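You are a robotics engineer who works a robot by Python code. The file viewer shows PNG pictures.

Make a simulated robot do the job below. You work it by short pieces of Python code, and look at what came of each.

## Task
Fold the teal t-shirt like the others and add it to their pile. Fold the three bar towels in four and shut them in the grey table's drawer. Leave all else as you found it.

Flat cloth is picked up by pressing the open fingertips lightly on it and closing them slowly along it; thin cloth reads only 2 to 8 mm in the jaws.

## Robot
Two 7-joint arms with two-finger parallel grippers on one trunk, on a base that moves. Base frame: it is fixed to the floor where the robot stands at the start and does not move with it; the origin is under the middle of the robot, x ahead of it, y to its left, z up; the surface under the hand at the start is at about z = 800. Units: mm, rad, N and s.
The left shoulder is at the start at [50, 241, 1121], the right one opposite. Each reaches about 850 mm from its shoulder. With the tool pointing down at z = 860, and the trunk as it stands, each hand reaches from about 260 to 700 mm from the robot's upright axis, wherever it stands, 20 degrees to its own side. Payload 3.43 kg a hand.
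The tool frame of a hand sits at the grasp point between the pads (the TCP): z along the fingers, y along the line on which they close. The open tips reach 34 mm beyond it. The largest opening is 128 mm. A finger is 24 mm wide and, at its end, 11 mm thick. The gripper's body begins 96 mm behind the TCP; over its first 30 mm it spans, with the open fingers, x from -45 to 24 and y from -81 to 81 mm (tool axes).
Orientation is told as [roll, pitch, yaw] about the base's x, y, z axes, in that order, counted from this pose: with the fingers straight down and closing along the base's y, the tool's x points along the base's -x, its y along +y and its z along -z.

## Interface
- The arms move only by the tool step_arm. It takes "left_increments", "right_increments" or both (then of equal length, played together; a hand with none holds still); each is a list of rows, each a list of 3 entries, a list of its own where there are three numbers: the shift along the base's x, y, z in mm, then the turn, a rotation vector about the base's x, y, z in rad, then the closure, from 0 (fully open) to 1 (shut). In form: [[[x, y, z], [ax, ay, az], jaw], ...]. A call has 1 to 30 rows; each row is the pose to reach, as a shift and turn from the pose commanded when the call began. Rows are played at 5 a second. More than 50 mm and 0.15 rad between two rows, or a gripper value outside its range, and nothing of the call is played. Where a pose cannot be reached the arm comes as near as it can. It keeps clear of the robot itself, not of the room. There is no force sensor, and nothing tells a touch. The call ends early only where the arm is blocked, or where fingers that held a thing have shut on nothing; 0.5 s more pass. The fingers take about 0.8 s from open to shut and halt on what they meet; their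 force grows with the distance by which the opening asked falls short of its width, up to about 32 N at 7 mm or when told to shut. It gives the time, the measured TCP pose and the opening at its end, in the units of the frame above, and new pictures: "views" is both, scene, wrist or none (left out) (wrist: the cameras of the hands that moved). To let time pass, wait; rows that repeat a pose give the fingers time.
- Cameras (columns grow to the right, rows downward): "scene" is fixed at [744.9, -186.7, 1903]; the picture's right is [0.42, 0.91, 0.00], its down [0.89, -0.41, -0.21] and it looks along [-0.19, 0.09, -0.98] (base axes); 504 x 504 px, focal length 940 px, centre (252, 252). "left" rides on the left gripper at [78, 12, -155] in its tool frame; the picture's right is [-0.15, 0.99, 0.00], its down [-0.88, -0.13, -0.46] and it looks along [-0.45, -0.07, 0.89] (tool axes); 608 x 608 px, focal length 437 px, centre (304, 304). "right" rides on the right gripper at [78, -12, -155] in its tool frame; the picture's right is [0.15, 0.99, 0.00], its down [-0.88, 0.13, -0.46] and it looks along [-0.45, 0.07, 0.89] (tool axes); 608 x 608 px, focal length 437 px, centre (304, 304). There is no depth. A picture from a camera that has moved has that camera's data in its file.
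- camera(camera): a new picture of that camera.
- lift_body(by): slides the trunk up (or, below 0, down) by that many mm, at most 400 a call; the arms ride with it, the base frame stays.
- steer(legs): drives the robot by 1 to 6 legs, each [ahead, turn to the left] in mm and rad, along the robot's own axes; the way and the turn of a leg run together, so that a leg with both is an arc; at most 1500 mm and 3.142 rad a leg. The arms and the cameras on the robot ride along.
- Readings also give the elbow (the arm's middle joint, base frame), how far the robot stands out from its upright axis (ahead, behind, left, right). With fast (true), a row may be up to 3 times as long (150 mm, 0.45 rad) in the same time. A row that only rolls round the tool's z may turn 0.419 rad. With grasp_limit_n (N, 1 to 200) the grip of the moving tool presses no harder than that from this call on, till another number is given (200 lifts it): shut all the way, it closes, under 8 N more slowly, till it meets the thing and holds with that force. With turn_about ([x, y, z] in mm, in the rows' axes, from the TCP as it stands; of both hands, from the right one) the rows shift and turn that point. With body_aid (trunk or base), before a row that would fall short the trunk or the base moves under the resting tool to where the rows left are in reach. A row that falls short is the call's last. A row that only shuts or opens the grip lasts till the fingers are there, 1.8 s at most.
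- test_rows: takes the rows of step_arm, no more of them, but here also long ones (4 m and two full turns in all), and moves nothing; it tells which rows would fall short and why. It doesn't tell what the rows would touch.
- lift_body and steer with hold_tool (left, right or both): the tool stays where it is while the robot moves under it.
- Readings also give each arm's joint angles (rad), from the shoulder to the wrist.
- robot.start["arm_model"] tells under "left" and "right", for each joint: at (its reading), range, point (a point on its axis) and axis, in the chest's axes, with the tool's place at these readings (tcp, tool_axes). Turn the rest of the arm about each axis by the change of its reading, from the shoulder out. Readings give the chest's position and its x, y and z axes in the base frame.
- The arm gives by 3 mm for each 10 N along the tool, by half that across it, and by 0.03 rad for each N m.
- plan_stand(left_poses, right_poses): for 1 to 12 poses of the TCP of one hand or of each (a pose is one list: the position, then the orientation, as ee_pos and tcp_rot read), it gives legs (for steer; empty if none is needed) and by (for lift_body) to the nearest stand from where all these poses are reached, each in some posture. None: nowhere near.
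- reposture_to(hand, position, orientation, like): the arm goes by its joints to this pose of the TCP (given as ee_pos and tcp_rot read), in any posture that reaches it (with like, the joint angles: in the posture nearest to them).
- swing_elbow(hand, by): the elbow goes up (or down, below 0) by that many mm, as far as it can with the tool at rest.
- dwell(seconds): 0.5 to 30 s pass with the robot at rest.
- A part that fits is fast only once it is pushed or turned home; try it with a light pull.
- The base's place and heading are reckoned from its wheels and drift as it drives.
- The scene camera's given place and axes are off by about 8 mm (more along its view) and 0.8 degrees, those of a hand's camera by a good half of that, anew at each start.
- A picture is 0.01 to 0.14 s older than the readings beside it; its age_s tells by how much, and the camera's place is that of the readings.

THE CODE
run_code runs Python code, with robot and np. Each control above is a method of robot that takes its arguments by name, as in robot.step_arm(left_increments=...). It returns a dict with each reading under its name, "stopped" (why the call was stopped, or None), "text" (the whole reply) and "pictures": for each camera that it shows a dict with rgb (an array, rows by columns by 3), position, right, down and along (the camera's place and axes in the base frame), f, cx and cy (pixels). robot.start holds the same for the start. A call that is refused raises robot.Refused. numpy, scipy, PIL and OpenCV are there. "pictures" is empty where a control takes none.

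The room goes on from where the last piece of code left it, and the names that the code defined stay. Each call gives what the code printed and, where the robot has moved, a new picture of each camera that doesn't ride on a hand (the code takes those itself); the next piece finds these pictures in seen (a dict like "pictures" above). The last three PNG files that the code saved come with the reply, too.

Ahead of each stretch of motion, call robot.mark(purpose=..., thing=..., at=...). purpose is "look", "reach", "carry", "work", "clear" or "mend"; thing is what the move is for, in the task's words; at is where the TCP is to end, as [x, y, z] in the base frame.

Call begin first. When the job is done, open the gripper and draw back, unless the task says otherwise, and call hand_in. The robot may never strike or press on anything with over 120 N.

Request:
begin()

```text
The code runs in /workdir/runs/start0.
t: 0.0
left_ee_pos: [484.4, 21.4, 957.0]
left_tcp_rot: [0.0, 0.0, 0.0]
left_grip_width: 128.1
left_joint angles: [1.578, 0.208, -1.347, 1.401, -1.602, 1.792, -1.951]
left_elbow: [357.0, 286.0, 1127.0]
right_ee_pos: [388.2, -327.9, 939.8]
right_tcp_rot: [0.0, 0.0, 0.0]
right_grip_width: 128.1
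right_joint angles: [-0.517, 2.166, 0.45, 2.04, 1.981, -1.227, 0.681]
right_elbow: [155.0, -493.0, 1269.0]
trunk travel left (down, up): [-292.0, 109.0]
robot x, y, heading: [1.5, 1.7, -0.003]
stands out: [530.0, 280.0, 350.0, 570.0]
chest position: [-0.0, 0.0, 1120.9]
chest axes: [[1.0, 0.0, 0.0], [0.0, 1.0, 0.0], [0.0, 0.0, 1.0]]
at 0 s; pictures: scene
```

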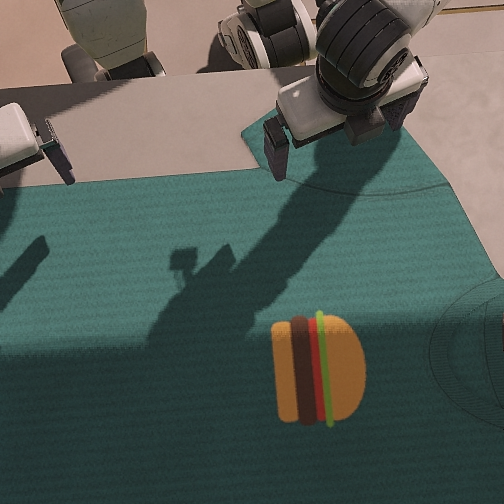

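```python
from PIL import Image
import json
print(robot.start.keys())
print(robot.start['text'])
print(robot.start['arm_model'])
def save(p,name,s=1):
    im=Image.fromarray(np.asarray(p['rgb']).astype('uint8'))
    if s!=1: im=im.resize((int(im.width*s),int(im.height*s)),Image.LANCZOS)
    im.save(name)
P={}
for c in ['left','right','scene']:
    r=robot.camera(camera=c)
    p=r['pictures'][c]; P[c]=p
    print(c,{k:v for k,v in p.items() if k!='rgb'})
    save(p,c+'.png',1.5 if c!='scene' else 2)
print(r.keys())
```

```text
dict_keys(['stopped', 'text', 't', 'left_ee_pos', 'left_tcp_rot', 'left_grip_width', 'left_joint angles', 'left_elbow', 'right_ee_pos', 'right_tcp_rot', 'right_grip_width', 'right_joint angles', 'right_elbow', 'trunk travel left (down, up)', 'robot x, y, heading', 'stands out', 'chest position', 'chest axes', 'pictures', 'arm_model'])
t: 0.0
left_ee_pos: [484.4, 21.4, 957.0]
left_tcp_rot: [0.0, 0.0, 0.0]
left_grip_width: 128.1
left_joint angles: [1.578, 0.208, -1.347, 1.401, -1.602, 1.792, -1.951]
left_elbow: [357.0, 286.0, 1127.0]
right_ee_pos: [388.2, -327.9, 939.8]
right_tcp_rot: [0.0, 0.0, 0.0]
right_grip_width: 128.1
right_joint angles: [-0.517, 2.166, 0.45, 2.04, 1.981, -1.227, 0.681]
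right_elbow: [155.0, -493.0, 1269.0]
trunk travel left (down, up): [-292.0, 109.0]
robot x, y, heading: [1.5, 1.7, -0.003]
stands out: [530.0, 280.0, 350.0, 570.0]
chest position: [-0.0, 0.0, 1120.9]
chest axes: [[1.0, 0.0, 0.0], [0.0, 1.0, 0.0], [0.0, 0.0, 1.0]]
{'left': {'at': [1.57743, 0.20769, -1.34739, 1.40167, -1.60274, 1.7928, -1.95058], 'range': [[-1.15192, 2.96706], [-0.40143, 2.56563], [-2.56563, 2.56563], [0.03491, 2.51327], [-2.86234, 2.86234], [-2.00713, 2.00713], [-3.00197, 3.00197]], 'point': [[50.0, 176.8, 0.0], [50.0, 241.2, 0.0], [141.0, 260.3, 0.6], [357.3, 286.0, 6.5], [410.6, 206.3, 27.1], [484.4, 21.5, 72.1], [484.4, 21.5, 17.1]], 'axis': [[0.0, -1.0, 0.0], [-0.0066, 0.0, 1.0], [-0.9785, -0.2061, -0.0065], [0.0522, -0.2168, -0.9748], [-0.3615, 0.9059, -0.2208], [0.9288, 0.3706, 0.0], [-0.0002, 0.0006, 1.0]], 'slides': [False, False, False, False, False, False, False], 'tcp': [484.4, 21.4, -163.9], 'tool_axes': [[-1.0, 0.0002, -0.0002], [0.0002, 1.0, -0.0006], [0.0002, -0.0006, -1.0]]}, 'right': {'at': [-0.51592, 2.1656, 0.45029, 2.04029, 1.98077, -1.22662, 0.67998], 'range': [[-1.15192, 2.96706], [-0.40143, 2.56563], [-2.56563, 2.56563], [0.03491, 2.51327], [-2.86234, 2.86234], [-2.00713, 2.00713], [-3.00197, 3.00197]], 'point': [[50.0, -176.7, 0.0], [50.0, -241.1, 0.0], [75.7, -318.2, 45.3], [154.9, -493.0, 148.5], [238.8, -448.8, 123.6], [388.1, -327.9, 54.9], [388.1, -327.9, -0.1]], 'axis': [[0.0, -1.0, 0.0], [-0.8698, 0.0, 0.4934], [0.2764, -0.8283, 0.4874], [-0.0106, 0.5045, 0.8634], [0.7319, 0.5922, -0.337], [0.6291, -0.7774, 0.0002], [0.0005, 0.0001, -1.0]], 'slides': [False, False, False, False, False, False, False], 'tcp': [388.2, -327.9, -181.1], 'tool_axes': [[-1.0, -0.0004, -0.0005], [-0.0004, 1.0, 0.0001], [0.0005, 0.0001, -1.0]]}}
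left {'position': array([ 406.3,   33.1, 1111.7]), 'right': array([ 0.1465,  0.9892, -0.0019]), 'down': array([ 0.8799, -0.1294,  0.4572]), 'along': array([ 0.452 , -0.0687, -0.8894]), 'f': 437.3, 'cx': 304.0, 'cy': 304.0, 'age_s': 0.017}
right {'position': array([ 311.3, -340.1, 1094. ]), 'right': array([-0.1468,  0.9892, -0.0016]), 'down': array([0.8798, 0.1313, 0.457 ]), 'along': array([ 0.4522,  0.0657, -0.8895]), 'f': 437.3, 'cx': 304.0, 'cy': 304.0, 'age_s': 0.031}
scene {'position': array([ 744.9, -186.7, 1903. ]), 'right': array([0.4196, 0.9077, 0.    ]), 'down': array([ 0.8871, -0.4101, -0.2116]), 'along': array([-0.1921,  0.0888, -0.9773]), 'f': 940.5, 'cx': 252.0, 'cy': 252.0, 'age_s': 0.079}
dict_keys(['stopped', 'text', 'taken', 'pictures'])
at 0 s; pictures: left.png, right.png, scene.png
```

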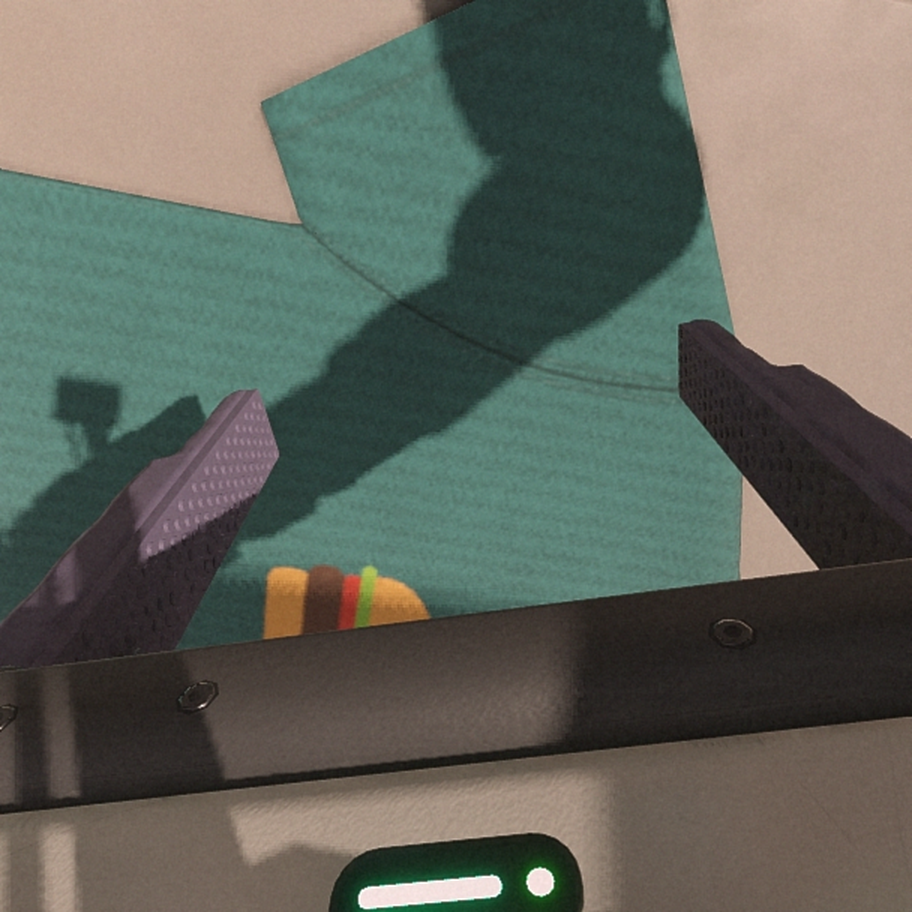

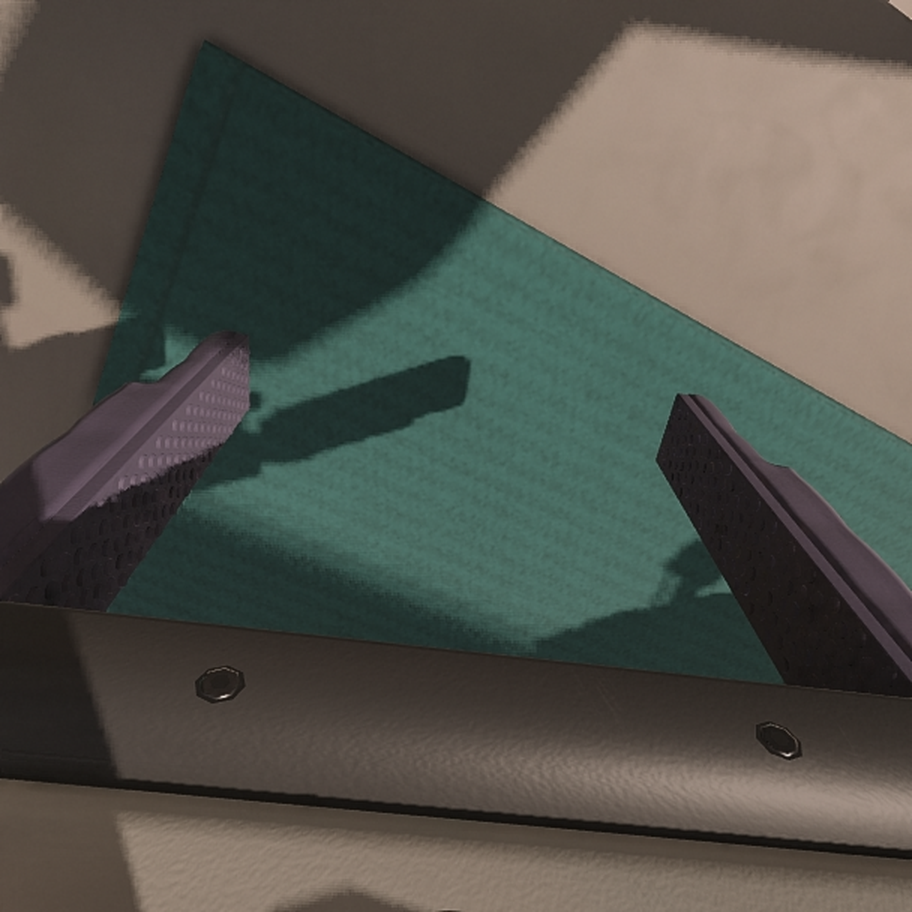

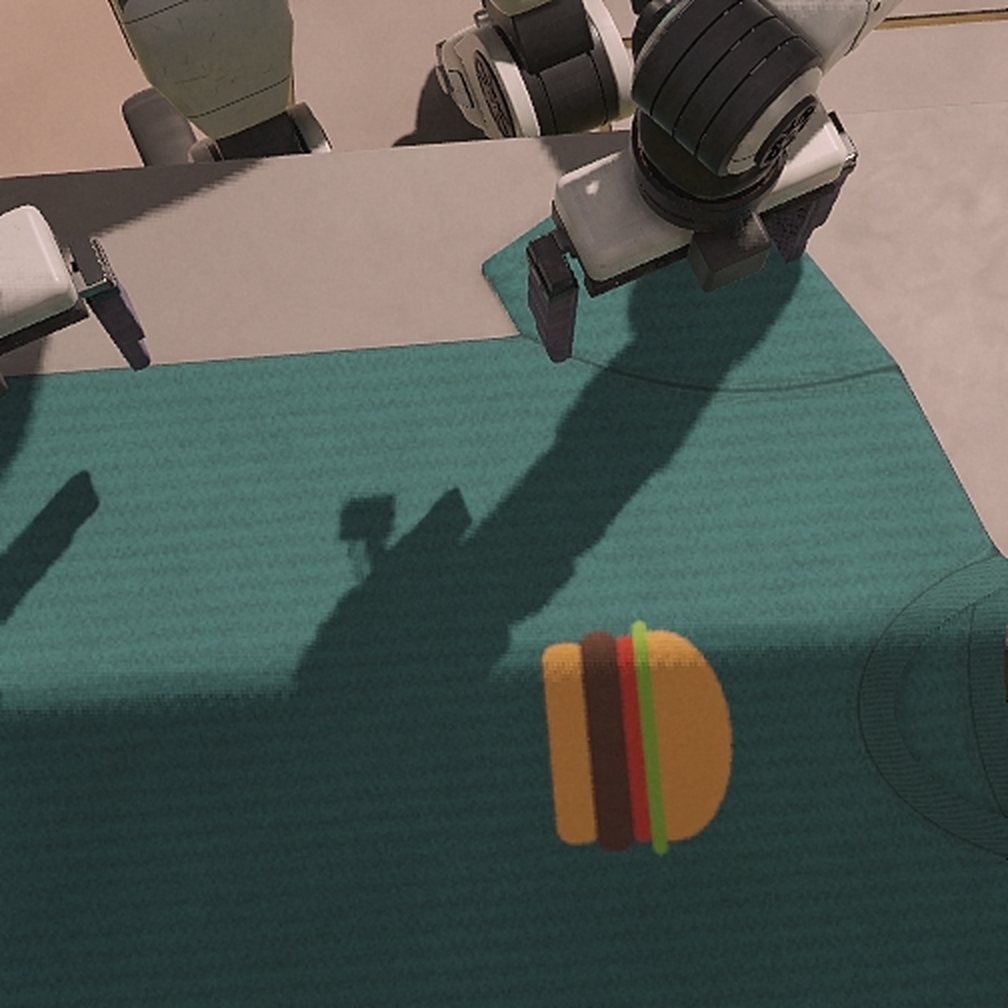

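```python
import cv2
from scipy.spatial.transform import Rotation as Rot
def ray(p,u,v):
    d=np.array(p['along'])+np.array(p['right'])*(u-p['cx'])/p['f']+np.array(p['down'])*(v-p['cy'])/p['f']
    return d/np.linalg.norm(d)
def hit(p,u,v,z=800):
    d=ray(p,u,v); o=np.array(p['position'],float); return o+d*(z-o[2])/d[2]
def proj(p,X):
    X=np.asarray(X,float)-np.array(p['position']); z=X@np.array(p['along'])
    return np.stack([p['cx']+p['f']*(X@np.array(p['right']))/z, p['cy']+p['f']*(X@np.array(p['down']))/z],-1), z
def tri(obs):
    A=np.zeros((3,3));b=np.zeros(3)
    for p,u,v in obs:
        d=ray(p,u,v);M=np.eye(3)-np.outer(d,d);A+=M;b+=M@np.array(p['position'])
    X=np.linalg.solve(A,b)
    return X,[np.round(proj(p,X)[0]-[u,v],1) for p,u,v in obs]
def ortho(p,x0,x1,y0,y1,z=800,s=1.0):
    # picture up = +x, left = +y
    xs=np.arange(x1,x0,-1/s); ys=np.arange(y1,y0,-1/s)
    X,Y=np.meshgrid(xs,ys,indexing='ij')
    uv,zz=proj(p,np.stack([X,Y,np.full_like(X,z)],-1))
    uv[zz<=1]=-10
    return cv2.remap(np.asarray(p['rgb']).astype('uint8'),uv[...,0].astype('float32'),uv[...,1].astype('float32'),cv2.INTER_LINEAR)
def grid(im,x0,x1,y0,y1,s=1.0,step=100):
    im=im.copy()
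    for x in range(int(np.ceil(x0/step)*step),int(x1)+1,step):
        r=int((x1-x)*s); cv2.line(im,(0,r),(im.shape[1],r),(255,255,0),1) if False else None
        cv2.putText(im,str(x),(0,r+4),0,0.4,(255,255,0),1)
        for y in range(int(np.ceil(y0/step)*step),int(y1)+1,step):
            c=int((y1-y)*s); cv2.drawMarker(im,(c,r),(255,255,0),cv2.MARKER_CROSS,7,1)
    for y in range(int(np.ceil(y0/step)*step),int(y1)+1,step):
        c=int((y1-y)*s); cv2.putText(im,str(y),(c-12,12),0,0.4,(255,255,0),1)
    return im
S=P['scene']
for uv in [(0,88),(300,66),(241,133),(260,168),(0,188),(449,184),(498,276),(0,0),(504,0),(504,504),(0,504),(320,370)]:
    print(uv,hit(S,*uv).round())
print('left sleeve',tri([(S,241.5,133),(P['left'],261/1.5,102/1.5)]),tri([(S,260,168),(P['left'],302/1.5,225/1.5)]))
print('burger lettuce',tri([(S,319.5,311),(P['left'],369/1.5,567/1.5)]))
print('hem corner',hit(P['right'],204/1.5,41/1.5), hit(P['right'],97/1.5,400/1.5), hit(P['right'],912/1.5,443/1.5))
a=(100,1100,-700,400)
im=ortho(S,*a); 
for c in ['left','right']:
    o=ortho(P[c],*a); m=im.sum(-1)==0; im[m]=o[m]
Image.fromarray(grid(im,*a)).save('o.png')
```

```text
(0, 88) [ 206. -284.  800.]
(300, 66) [337.  68. 800.]
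(241, 133) [386. -36. 800.]
(260, 168) [437. -33. 800.]
(0, 188) [ 327. -332.  800.]
(449, 184) [552. 167. 800.]
(498, 276) [678. 168. 800.]
(0, 0) [  95. -240.  800.]
(504, 0) [365. 343. 800.]
(504, 504) [913.  50. 800.]
(0, 504) [ 674. -469.  800.]
(320, 370) [689. -74. 800.]
left sleeve (array([391.57758492, -39.75551899, 823.23933197]), [array([-1.8, -1.2]), array([3.6, 3.7])]) (array([438.71174079, -37.2974949 , 814.15130429]), [array([-2.1, -0.8]), array([3.7, 2.5])])
burger lettuce (array([625.9716274 , -47.53095723, 807.04184677]), [array([-2.5, -0.1]), array([3.3, 1. ])])
hem corner [ 299.31398407 -439.27904356  800.        ] [ 456.27573636 -494.41375975  800.        ] [420.02583882 -94.7600142  800.        ]
at 0 s; pictures: o.png
```

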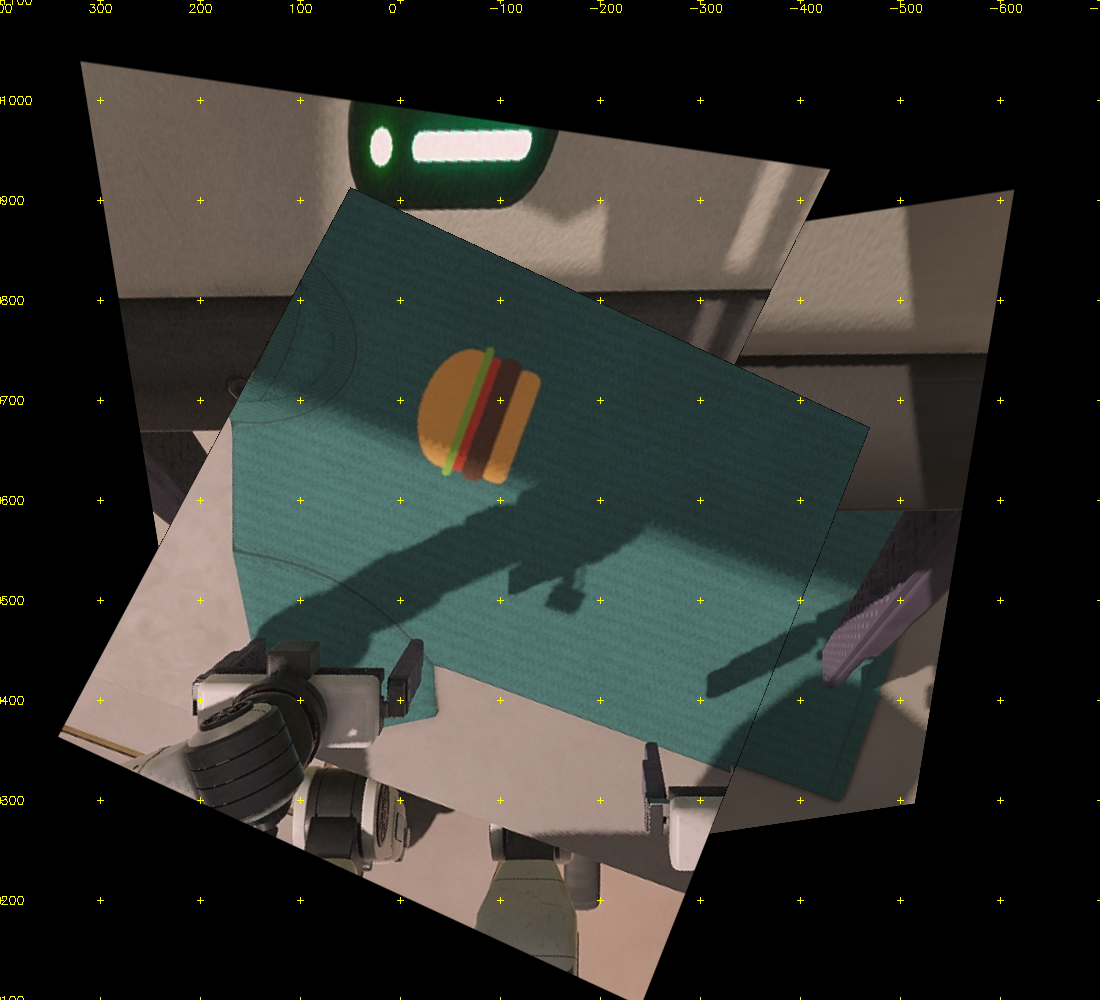

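```python
from scipy.spatial.transform import Slerp
R0=np.diag([-1.,1,-1])
def RPY(r,p,y): return Rot.from_euler('xyz',[r,p,y])
def D(r=0,p=0,y=0): return Rot.from_euler('xyz',[r,p,y],degrees=True)
st=dict(robot.start)
cmd={h:[np.array(st[h+'_ee_pos'],float),RPY(*st[h+'_tcp_rot']),0.0] for h in ['left','right']}
def upd(r):
    for k,v in r.items():
        if k not in('pictures','text'): st[k]=v
def sync(hs=('left','right')):
    for h in hs:
        cmd[h][0]=np.array(st[h+'_ee_pos'],float); cmd[h][1]=RPY(*st[h+'_tcp_rot'])
def show():
    for h in ['left','right']:
        print(h,np.round(st[h+'_ee_pos'],1),np.round(np.degrees(st[h+'_tcp_rot']),1),'w',st[h+'_grip_width'],'q',np.round(st[h+'_joint angles'],2),'elb',st[h+'_elbow'])
    print('t',st['t'],'base',st['robot x, y, heading'],'chest',st['chest position'],'out',st['stands out'],'stopped',st['stopped'])
def plan(ways,v=45,w=0.135,ns=None):
    """ways: {hand:[(pos,Rot,jaw),...]} equal lengths; None keeps the previous value. returns absolute rows"""
    hs=list(ways); K=len(ways[hs[0]]); out={h:[] for h in hs}; cur={h:list(cmd[h]) for h in hs}
    for k in range(K):
        tg={}; n=1
        vk=v[k] if isinstance(v,(list,tuple)) else v
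        for h in hs:
            p,R,j=ways[h][k]
            p=cur[h][0] if p is None else np.array(p,float); R=cur[h][1] if R is None else R; j=cur[h][2] if j is None else j
            tg[h]=[p,R,j]
            n=max(n,int(np.ceil(np.linalg.norm(p-cur[h][0])/vk-1e-6)),int(np.ceil((R*cur[h][1].inv()).magnitude()/w-1e-6)))
        if ns is not None and ns[k]: n=max(n,ns[k])
        for h in hs:
            rv=(tg[h][1]*cur[h][1].inv()).as_rotvec()
            for i in range(1,n+1):
                a=i/n
                out[h].append((cur[h][0]+(tg[h][0]-cur[h][0])*a,Rot.from_rotvec(rv*a)*cur[h][1],cur[h][2]+(tg[h][2]-cur[h][2])*a))
            cur[h]=tg[h]
    return out
def torows(ab,h):
    return [[[float(x) for x in p-cmd[h][0]],[float(x) for x in (R*cmd[h][1].inv()).as_rotvec()],float(min(1,max(0,j)))] for p,R,j in ab]
def test(ways,**k):
    ab=plan(ways,**k); return testab(ab)
def testab(ab):
    n=len(next(iter(ab.values())))
    idx=list(range(n)) if n<=30 else [int(round(i)) for i in np.linspace(0,n-1,30)]
    r=robot.test_rows(**{h+'_increments':torows([ab[h][i] for i in idx],h) for h in ab}); print(n,'rows:',r['text']); return r
def play(ab,views=None,**kw):
    n=len(next(iter(ab.values()))); r=None
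    nch=int(np.ceil(n/30)); sz=int(np.ceil(n/nch))
    for i in range(0,n,sz):
        a={h+'_increments':torows(ab[h][i:i+sz],h) for h in ab}
        if views and i+sz>=n: a['views']=views
        r=robot.step_arm(**a,**kw); upd(r)
        for h in ab: cmd[h]=list(ab[h][min(i+sz,n)-1])
        if r['stopped']:
            print('STOPPED',r['text']); sync(list(ab)); break
    return r
def go(ways,v=45,w=0.135,ns=None,views=None,**kw):
    return play(plan(ways,v,w,ns),views,**kw)
PIC={}
def cam(c,name=None,s=1.5):
    p=robot.camera(camera=c)['pictures'][c]
    if name: PIC[name]=p; save(p,name+'.png',s)
    return p
PIC['s0']=P['scene'];PIC['l0']=P['left'];PIC['r0']=P['right']
test({'left':[((400,300,1400),D(0,-25,30),0)],'right':[((350,-400,1400),D(0,-25,-60),0)]})
test({'left':[((400,300,1300),D(0,-25,30),0)],'right':[((350,-400,1300),D(0,-25,-60),0)]})
```

```text
12 rows: right hand would fall short: row 11, 12 (row 11: joint 2, 6 at its end (1 is at the shoulder); short by 21.0 mm and 0.052 rad; another posture of the arm reaches the last pose; with body_aid the robot looks for a place from which the rows are in reach)
10 rows: every row is in reach
at 0 s; pictures: scene
```

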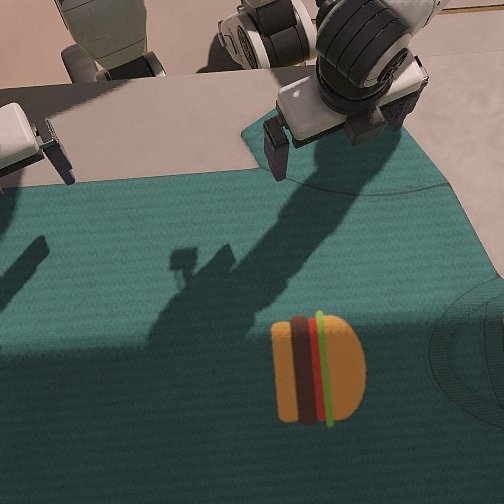

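```python
robot.mark(purpose='look',thing='pile of t-shirts, bar towels and grey table',at=[400,300,1330])
r=go({'left':[((400,300,1330),D(0,-28,25),0)],'right':[((350,-400,1300),D(0,-28,-60),0)]})
show()
cam('left','l1');cam('right','r1');cam('scene','s1',2);
```

```text
left [ 400.   299.7 1330.2] [  0.1 -27.7  25. ] w 128.1 q [ 2.78  0.71 -1.84  1.43 -1.2   2.01 -2.08] elb [144.0, 428.0, 1351.0]
right [ 349.7 -399.9 1300. ] [  0.1 -27.8 -60.1] w 128.1 q [ 0.08  2.51  0.55  1.56  2.1  -1.89  1.33] elb [47.0, -416.0, 1378.0]
t 2.9 base [1.5, 1.7, -0.003] chest [0.2, -0.1, 1121.3] out [460.0, 280.0, 500.0, 490.0] stopped None
at 3 s; pictures: scene, l1.png, r1.png, s1.png
```

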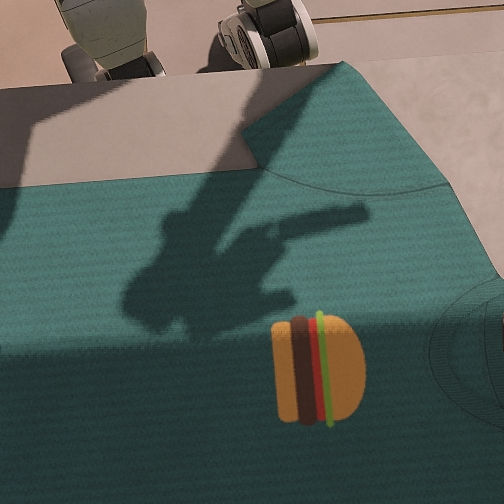

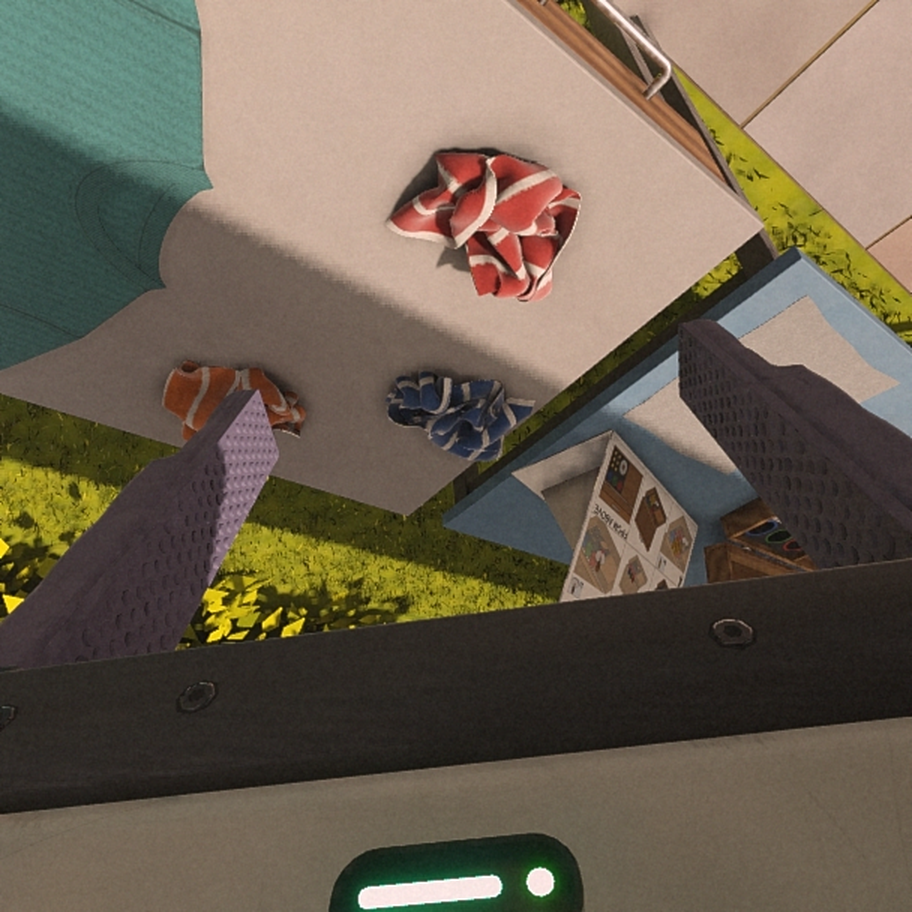

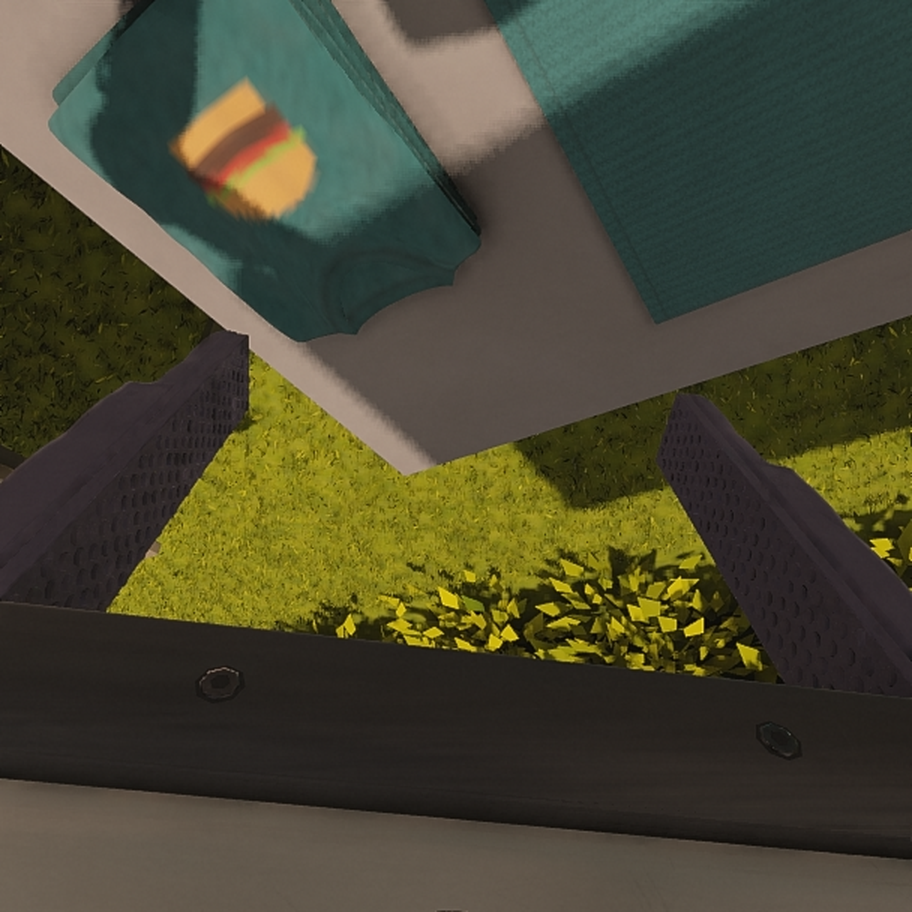

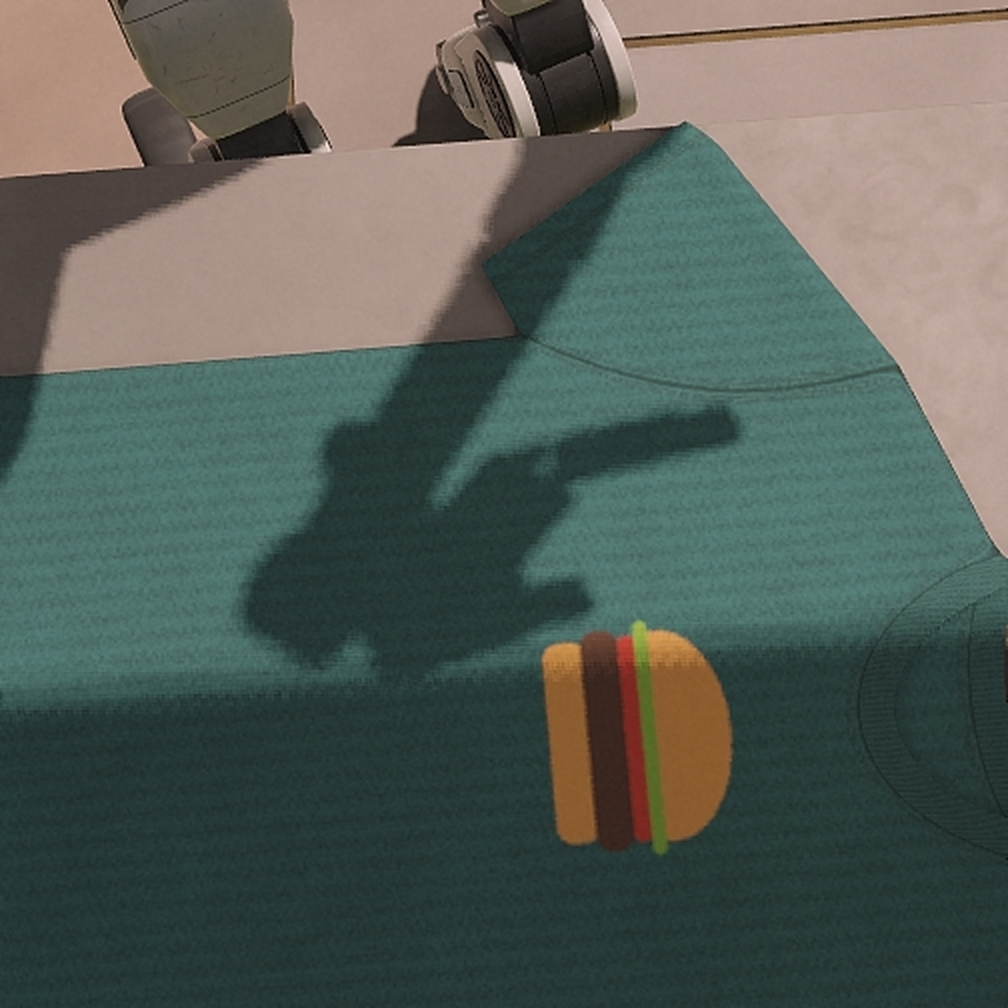

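```python
a=(-100,1400,-1200,1000); s=0.6
im=ortho(PIC['s1'],*a,s=s)
def masked(p):
    q=dict(p); rgb=np.array(p['rgb']).copy(); rgb[420:]=0; q['rgb']=rgb; return q
for c in ['l1','r1','r0']:
    o=ortho(masked(PIC[c]),*a,s=s); m=im.sum(-1)==0; im[m]=o[m]
Image.fromarray(grid(im,*a,s=s)).save('o.png')
L=PIC['l1'];Rr=PIC['r1']
for uv in [(505,0),(764,227),(408,515),(0,393),(212,188),(165,288),(205,165)]: print('L',uv,hit(L,uv[0]/1.5,uv[1]/1.5).round())
for uv in [(408,475),(0,146),(912,315),(657,323),(912,231),(483,0)]: print('R',uv,hit(Rr,uv[0]/1.5,uv[1]/1.5).round())
Image.fromarray(np.array(Rr['rgb'])[0:260,0:360]).resize((1080,780),Image.LANCZOS).point(lambda v:min(255,v*1.7)).save('a.png')
Image.fromarray(np.array(L['rgb'])[0:360,230:608]).resize((1134,1080),Image.LANCZOS).save('b.png')
```

```text
L (505, 0) [459. 400. 800.]
L (764, 227) [590. 774. 800.]
L (408, 515) [1305.  530.  800.]
L (0, 393) [1093.  -98.  800.]
L (212, 188) [702. 170. 800.]
L (165, 288) [850. 120. 800.]
L (205, 165) [678. 163. 800.]
R (408, 475) [  730. -1084.   800.]
R (0, 146) [  92. -870.  800.]
R (912, 315) [ 972. -405.  800.]
R (657, 323) [ 766. -600.  800.]
R (912, 231) [ 857. -354.  800.]
R (483, 0) [ 388. -469.  800.]
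at 3 s; pictures: o.png, a.png, b.png
```

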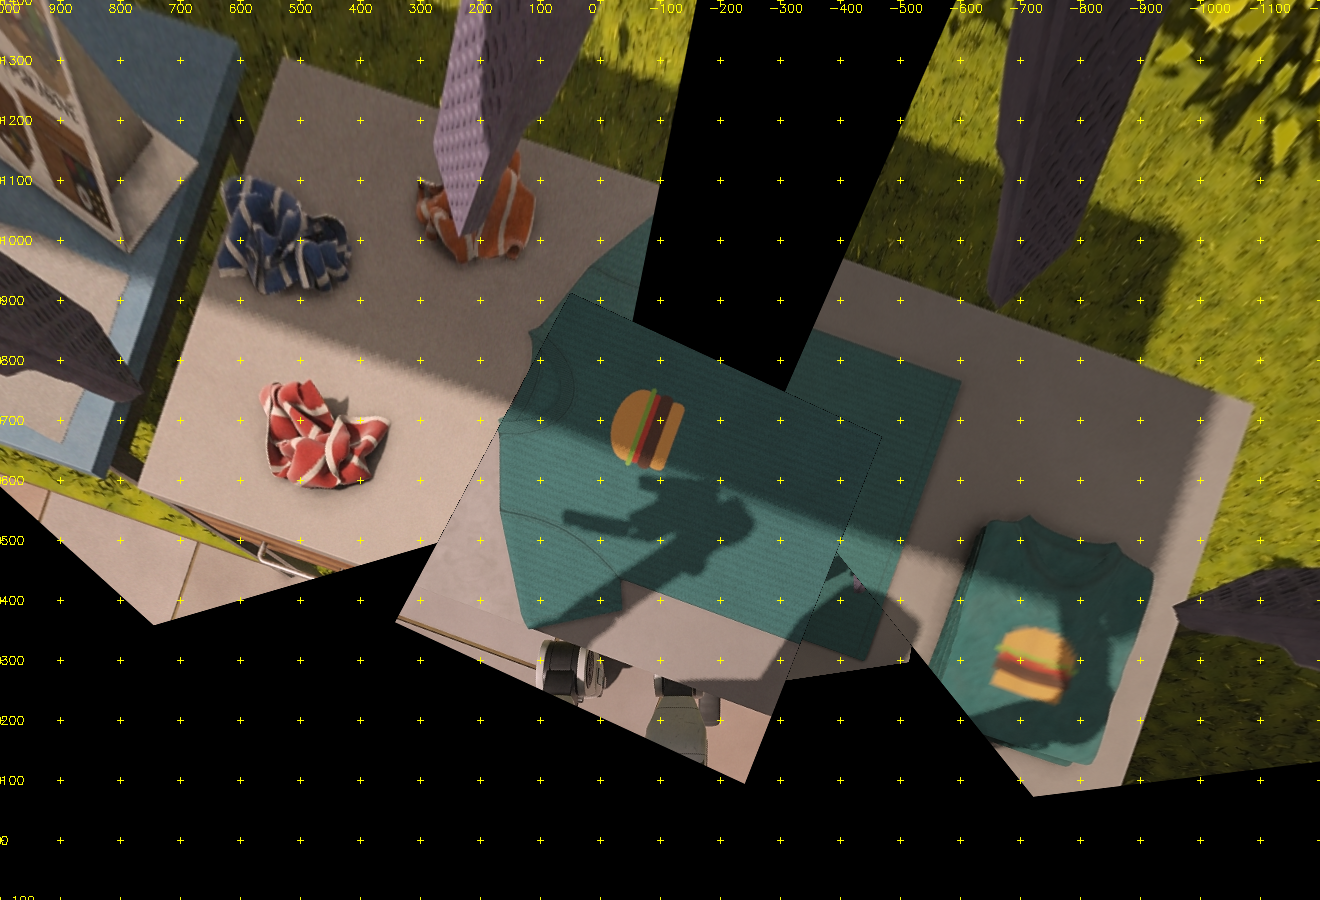

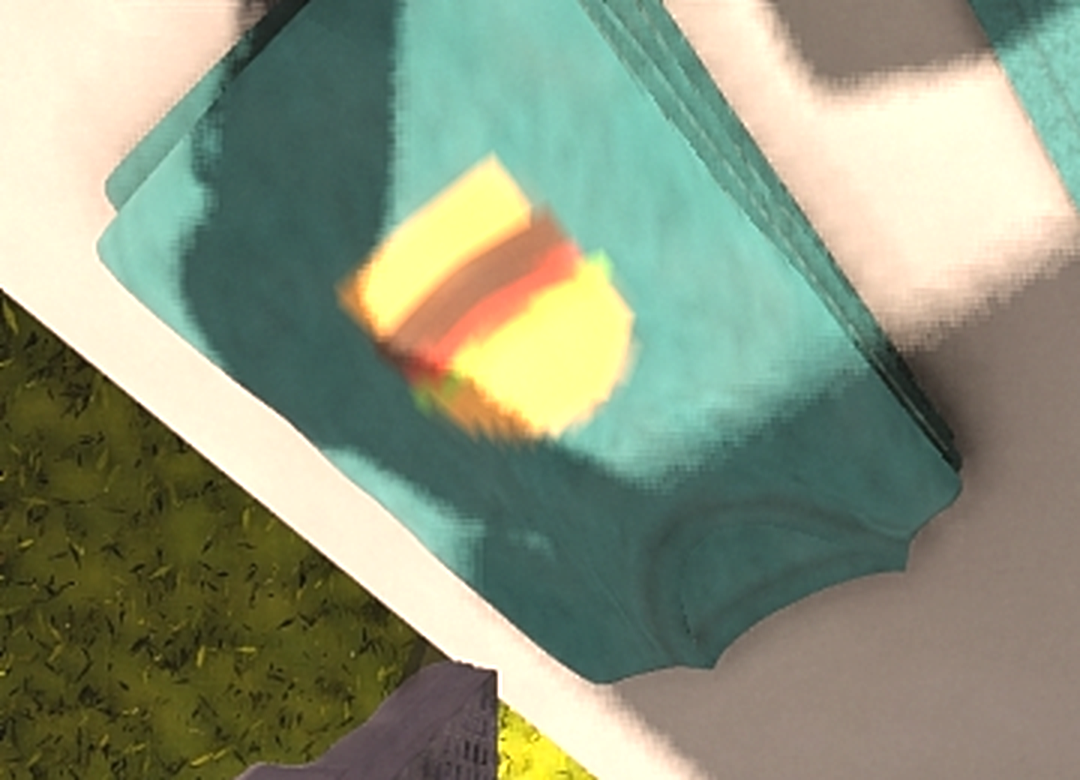

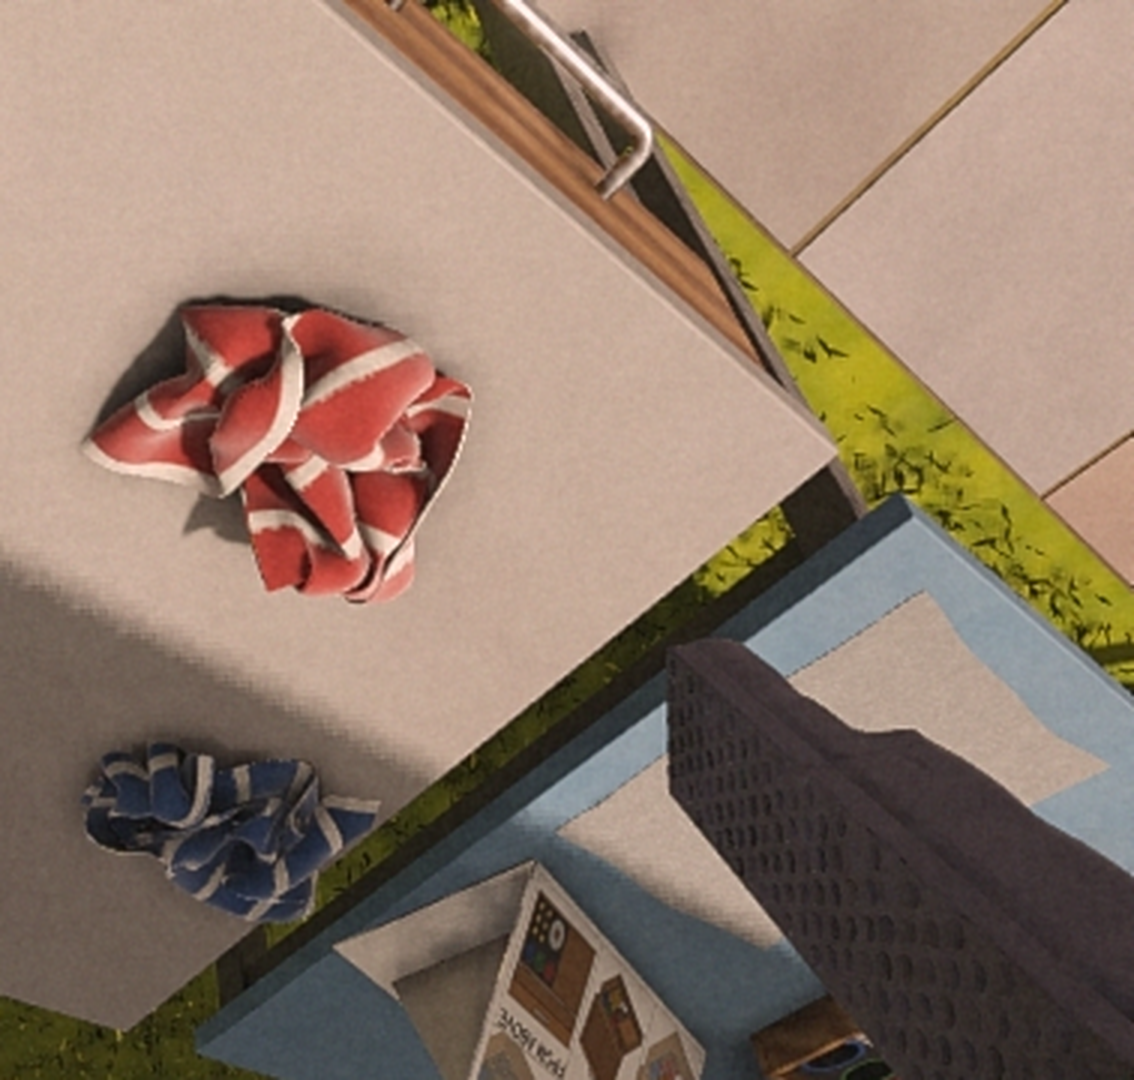

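```python
TH=np.radians(-19.8)
def T2B(n,t,z=None):
    c,s=np.cos(TH),np.sin(TH); v=[c*n-s*t,s*n+c*t]
    return np.array(v+([z] if z is not None else []))
def B2T(X):
    X=np.asarray(X,float); c,s=np.cos(TH),np.sin(TH); o=X.copy(); o[...,0]=c*X[...,0]+s*X[...,1]; o[...,1]=-s*X[...,0]+c*X[...,1]; return o
S=PIC['s1']
for z in [100,200,300,400,500,600,700]:
    k=hit(S,270,35,z); m=k*[1,-1,1]
    print(z,k.round(),proj(S,m)[0].round(), hit(S,165,0,z).round(), hit(S,100,0,z).round(), hit(S,112,68,z).round())
Image.fromarray(np.array(S['rgb'])[0:110,30:350]).resize((1280,440),Image.LANCZOS).point(lambda v:min(255,v*1.4)).save('a.png')
L0,L1,R0_,R1=PIC['l0'],PIC['l1'],PIC['r0'],PIC['r1']
print(tri([(S,449,184),(L1,200/1.5,38/1.5)]))
print(tri([(S,498,276),(L1,205/1.5,165/1.5)]))
for nm,p in [('hem near',hit(R0_,204/1.5,41/1.5)),('hem far',hit(R1,657/1.5,323/1.5)),('armpit',hit(S,260,168)),('sleeve1',hit(S,241,133)),('sleeve2',hit(S,343,62)),('shoulder',hit(S,449,184)),('neck',hit(S,498,276)),('burger',hit(S,320,370)),('collar1',hit(L1,212/1.5,188/1.5)),('collar2',hit(L1,165/1.5,288/1.5)),('side',hit(S,0,188))]:
    print(nm,B2T(p).round())
```

```text
100 [-10. 203. 100.] [ 88. 113.] [-173.   38.  100.] [-230.  -85.  100.] [ -80. -121.  100.]
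200 [ 32. 182. 200.] [ 98. 109.] [-122.   26.  200.] [-176.  -91.  200.] [ -34. -125.  200.]
300 [ 74. 160. 300.] [109. 104.] [-71.  13. 300.] [-122.  -96.  300.] [  12. -129.  300.]
400 [116. 138. 400.] [122.  99.] [-20.   1. 400.] [ -68. -102.  400.] [  57. -132.  400.]
500 [157. 117. 500.] [137.  92.] [ 31. -12. 500.] [ -13. -107.  500.] [ 103. -136.  500.]
600 [199.  95. 600.] [153.  85.] [ 82. -24. 600.] [  41. -113.  600.] [ 149. -139.  600.]
700 [241.  73. 700.] [172.  77.] [133. -37. 700.] [  95. -119.  700.] [ 195. -143.  700.]
(array([553.69012588, 161.14317037, 814.86227248]), [array([-1.2, -0.2]), array([1. , 1.1])])
(array([677.12912239, 164.9316636 , 803.45915835]), [array([-1.6, -0.2]), array([1.1, 1.1])])
hem near [ 430. -312.  800.]
hem far [ 924. -305.  800.]
armpit [422. 116. 800.]
sleeve1 [375.  97. 800.]
sleeve2 [293. 233. 800.]
shoulder [463. 344. 800.]
neck [581. 387. 800.]
burger [674. 164. 800.]
collar1 [603. 398. 800.]
collar2 [759. 401. 800.]
side [ 420. -201.  800.]
at 3 s; pictures: a.png
```

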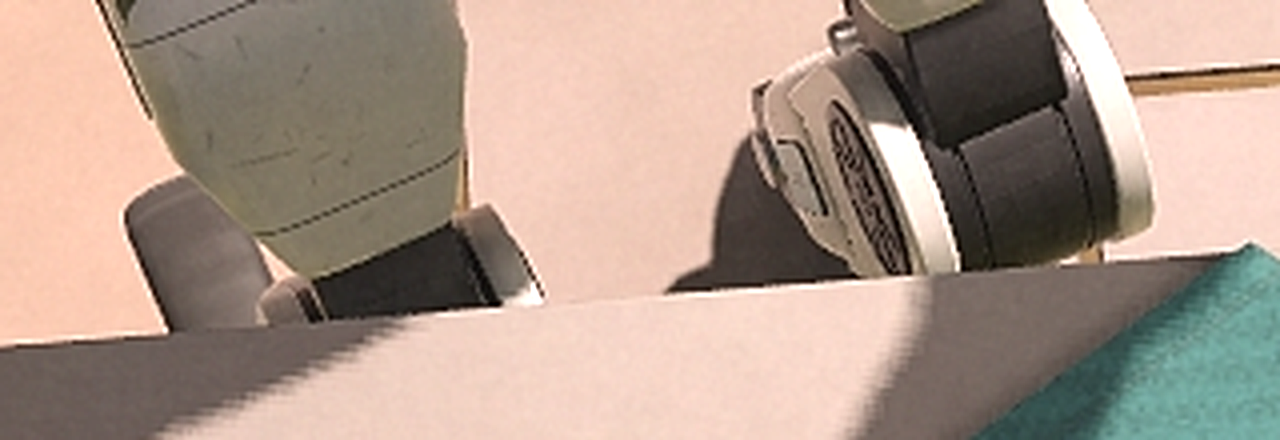

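```python
robot.mark(purpose='reach',thing='teal t-shirt',at=[588,128,1330])
def drive(legs,**k):
    r=robot.steer(legs=legs,**k); upd(r); sync(); return r
r=drive([[108,-0.3426]])
print(r['text'])
cam('left','l2');cam('right','r2');cam('scene','s2',2);
```

```text
t: 4.6
left_ee_pos: [581.8, 131.8, 1330.1]
left_tcp_rot: [0.0, -0.487, 0.1]
left_grip_width: 128.1
left_joint angles: [2.775, 0.71, -1.838, 1.433, -1.204, 2.012, -2.08]
left_elbow: [383.0, 338.0, 1351.0]
right_ee_pos: [301.9, -512.0, 1299.8]
right_tcp_rot: [0.002, -0.485, -1.386]
right_grip_width: 128.1
right_joint angles: [0.077, 2.508, 0.546, 1.557, 2.101, -1.885, 1.326]
right_elbow: [11.0, -426.0, 1378.0]
trunk travel left (down, up): [-293.0, 108.0]
robot x, y, heading: [103.3, -17.1, -0.339]
stands out: [460.0, 280.0, 500.0, 490.0]
chest position: [105.0, -18.1, 1121.3]
chest axes: [[0.9432, -0.3323, -0.0003], [0.3323, 0.9432, 0.0002], [0.0002, -0.0003, 1.0]]
at 5 s; pictures: scene, l2.png, r2.png, s2.png
```

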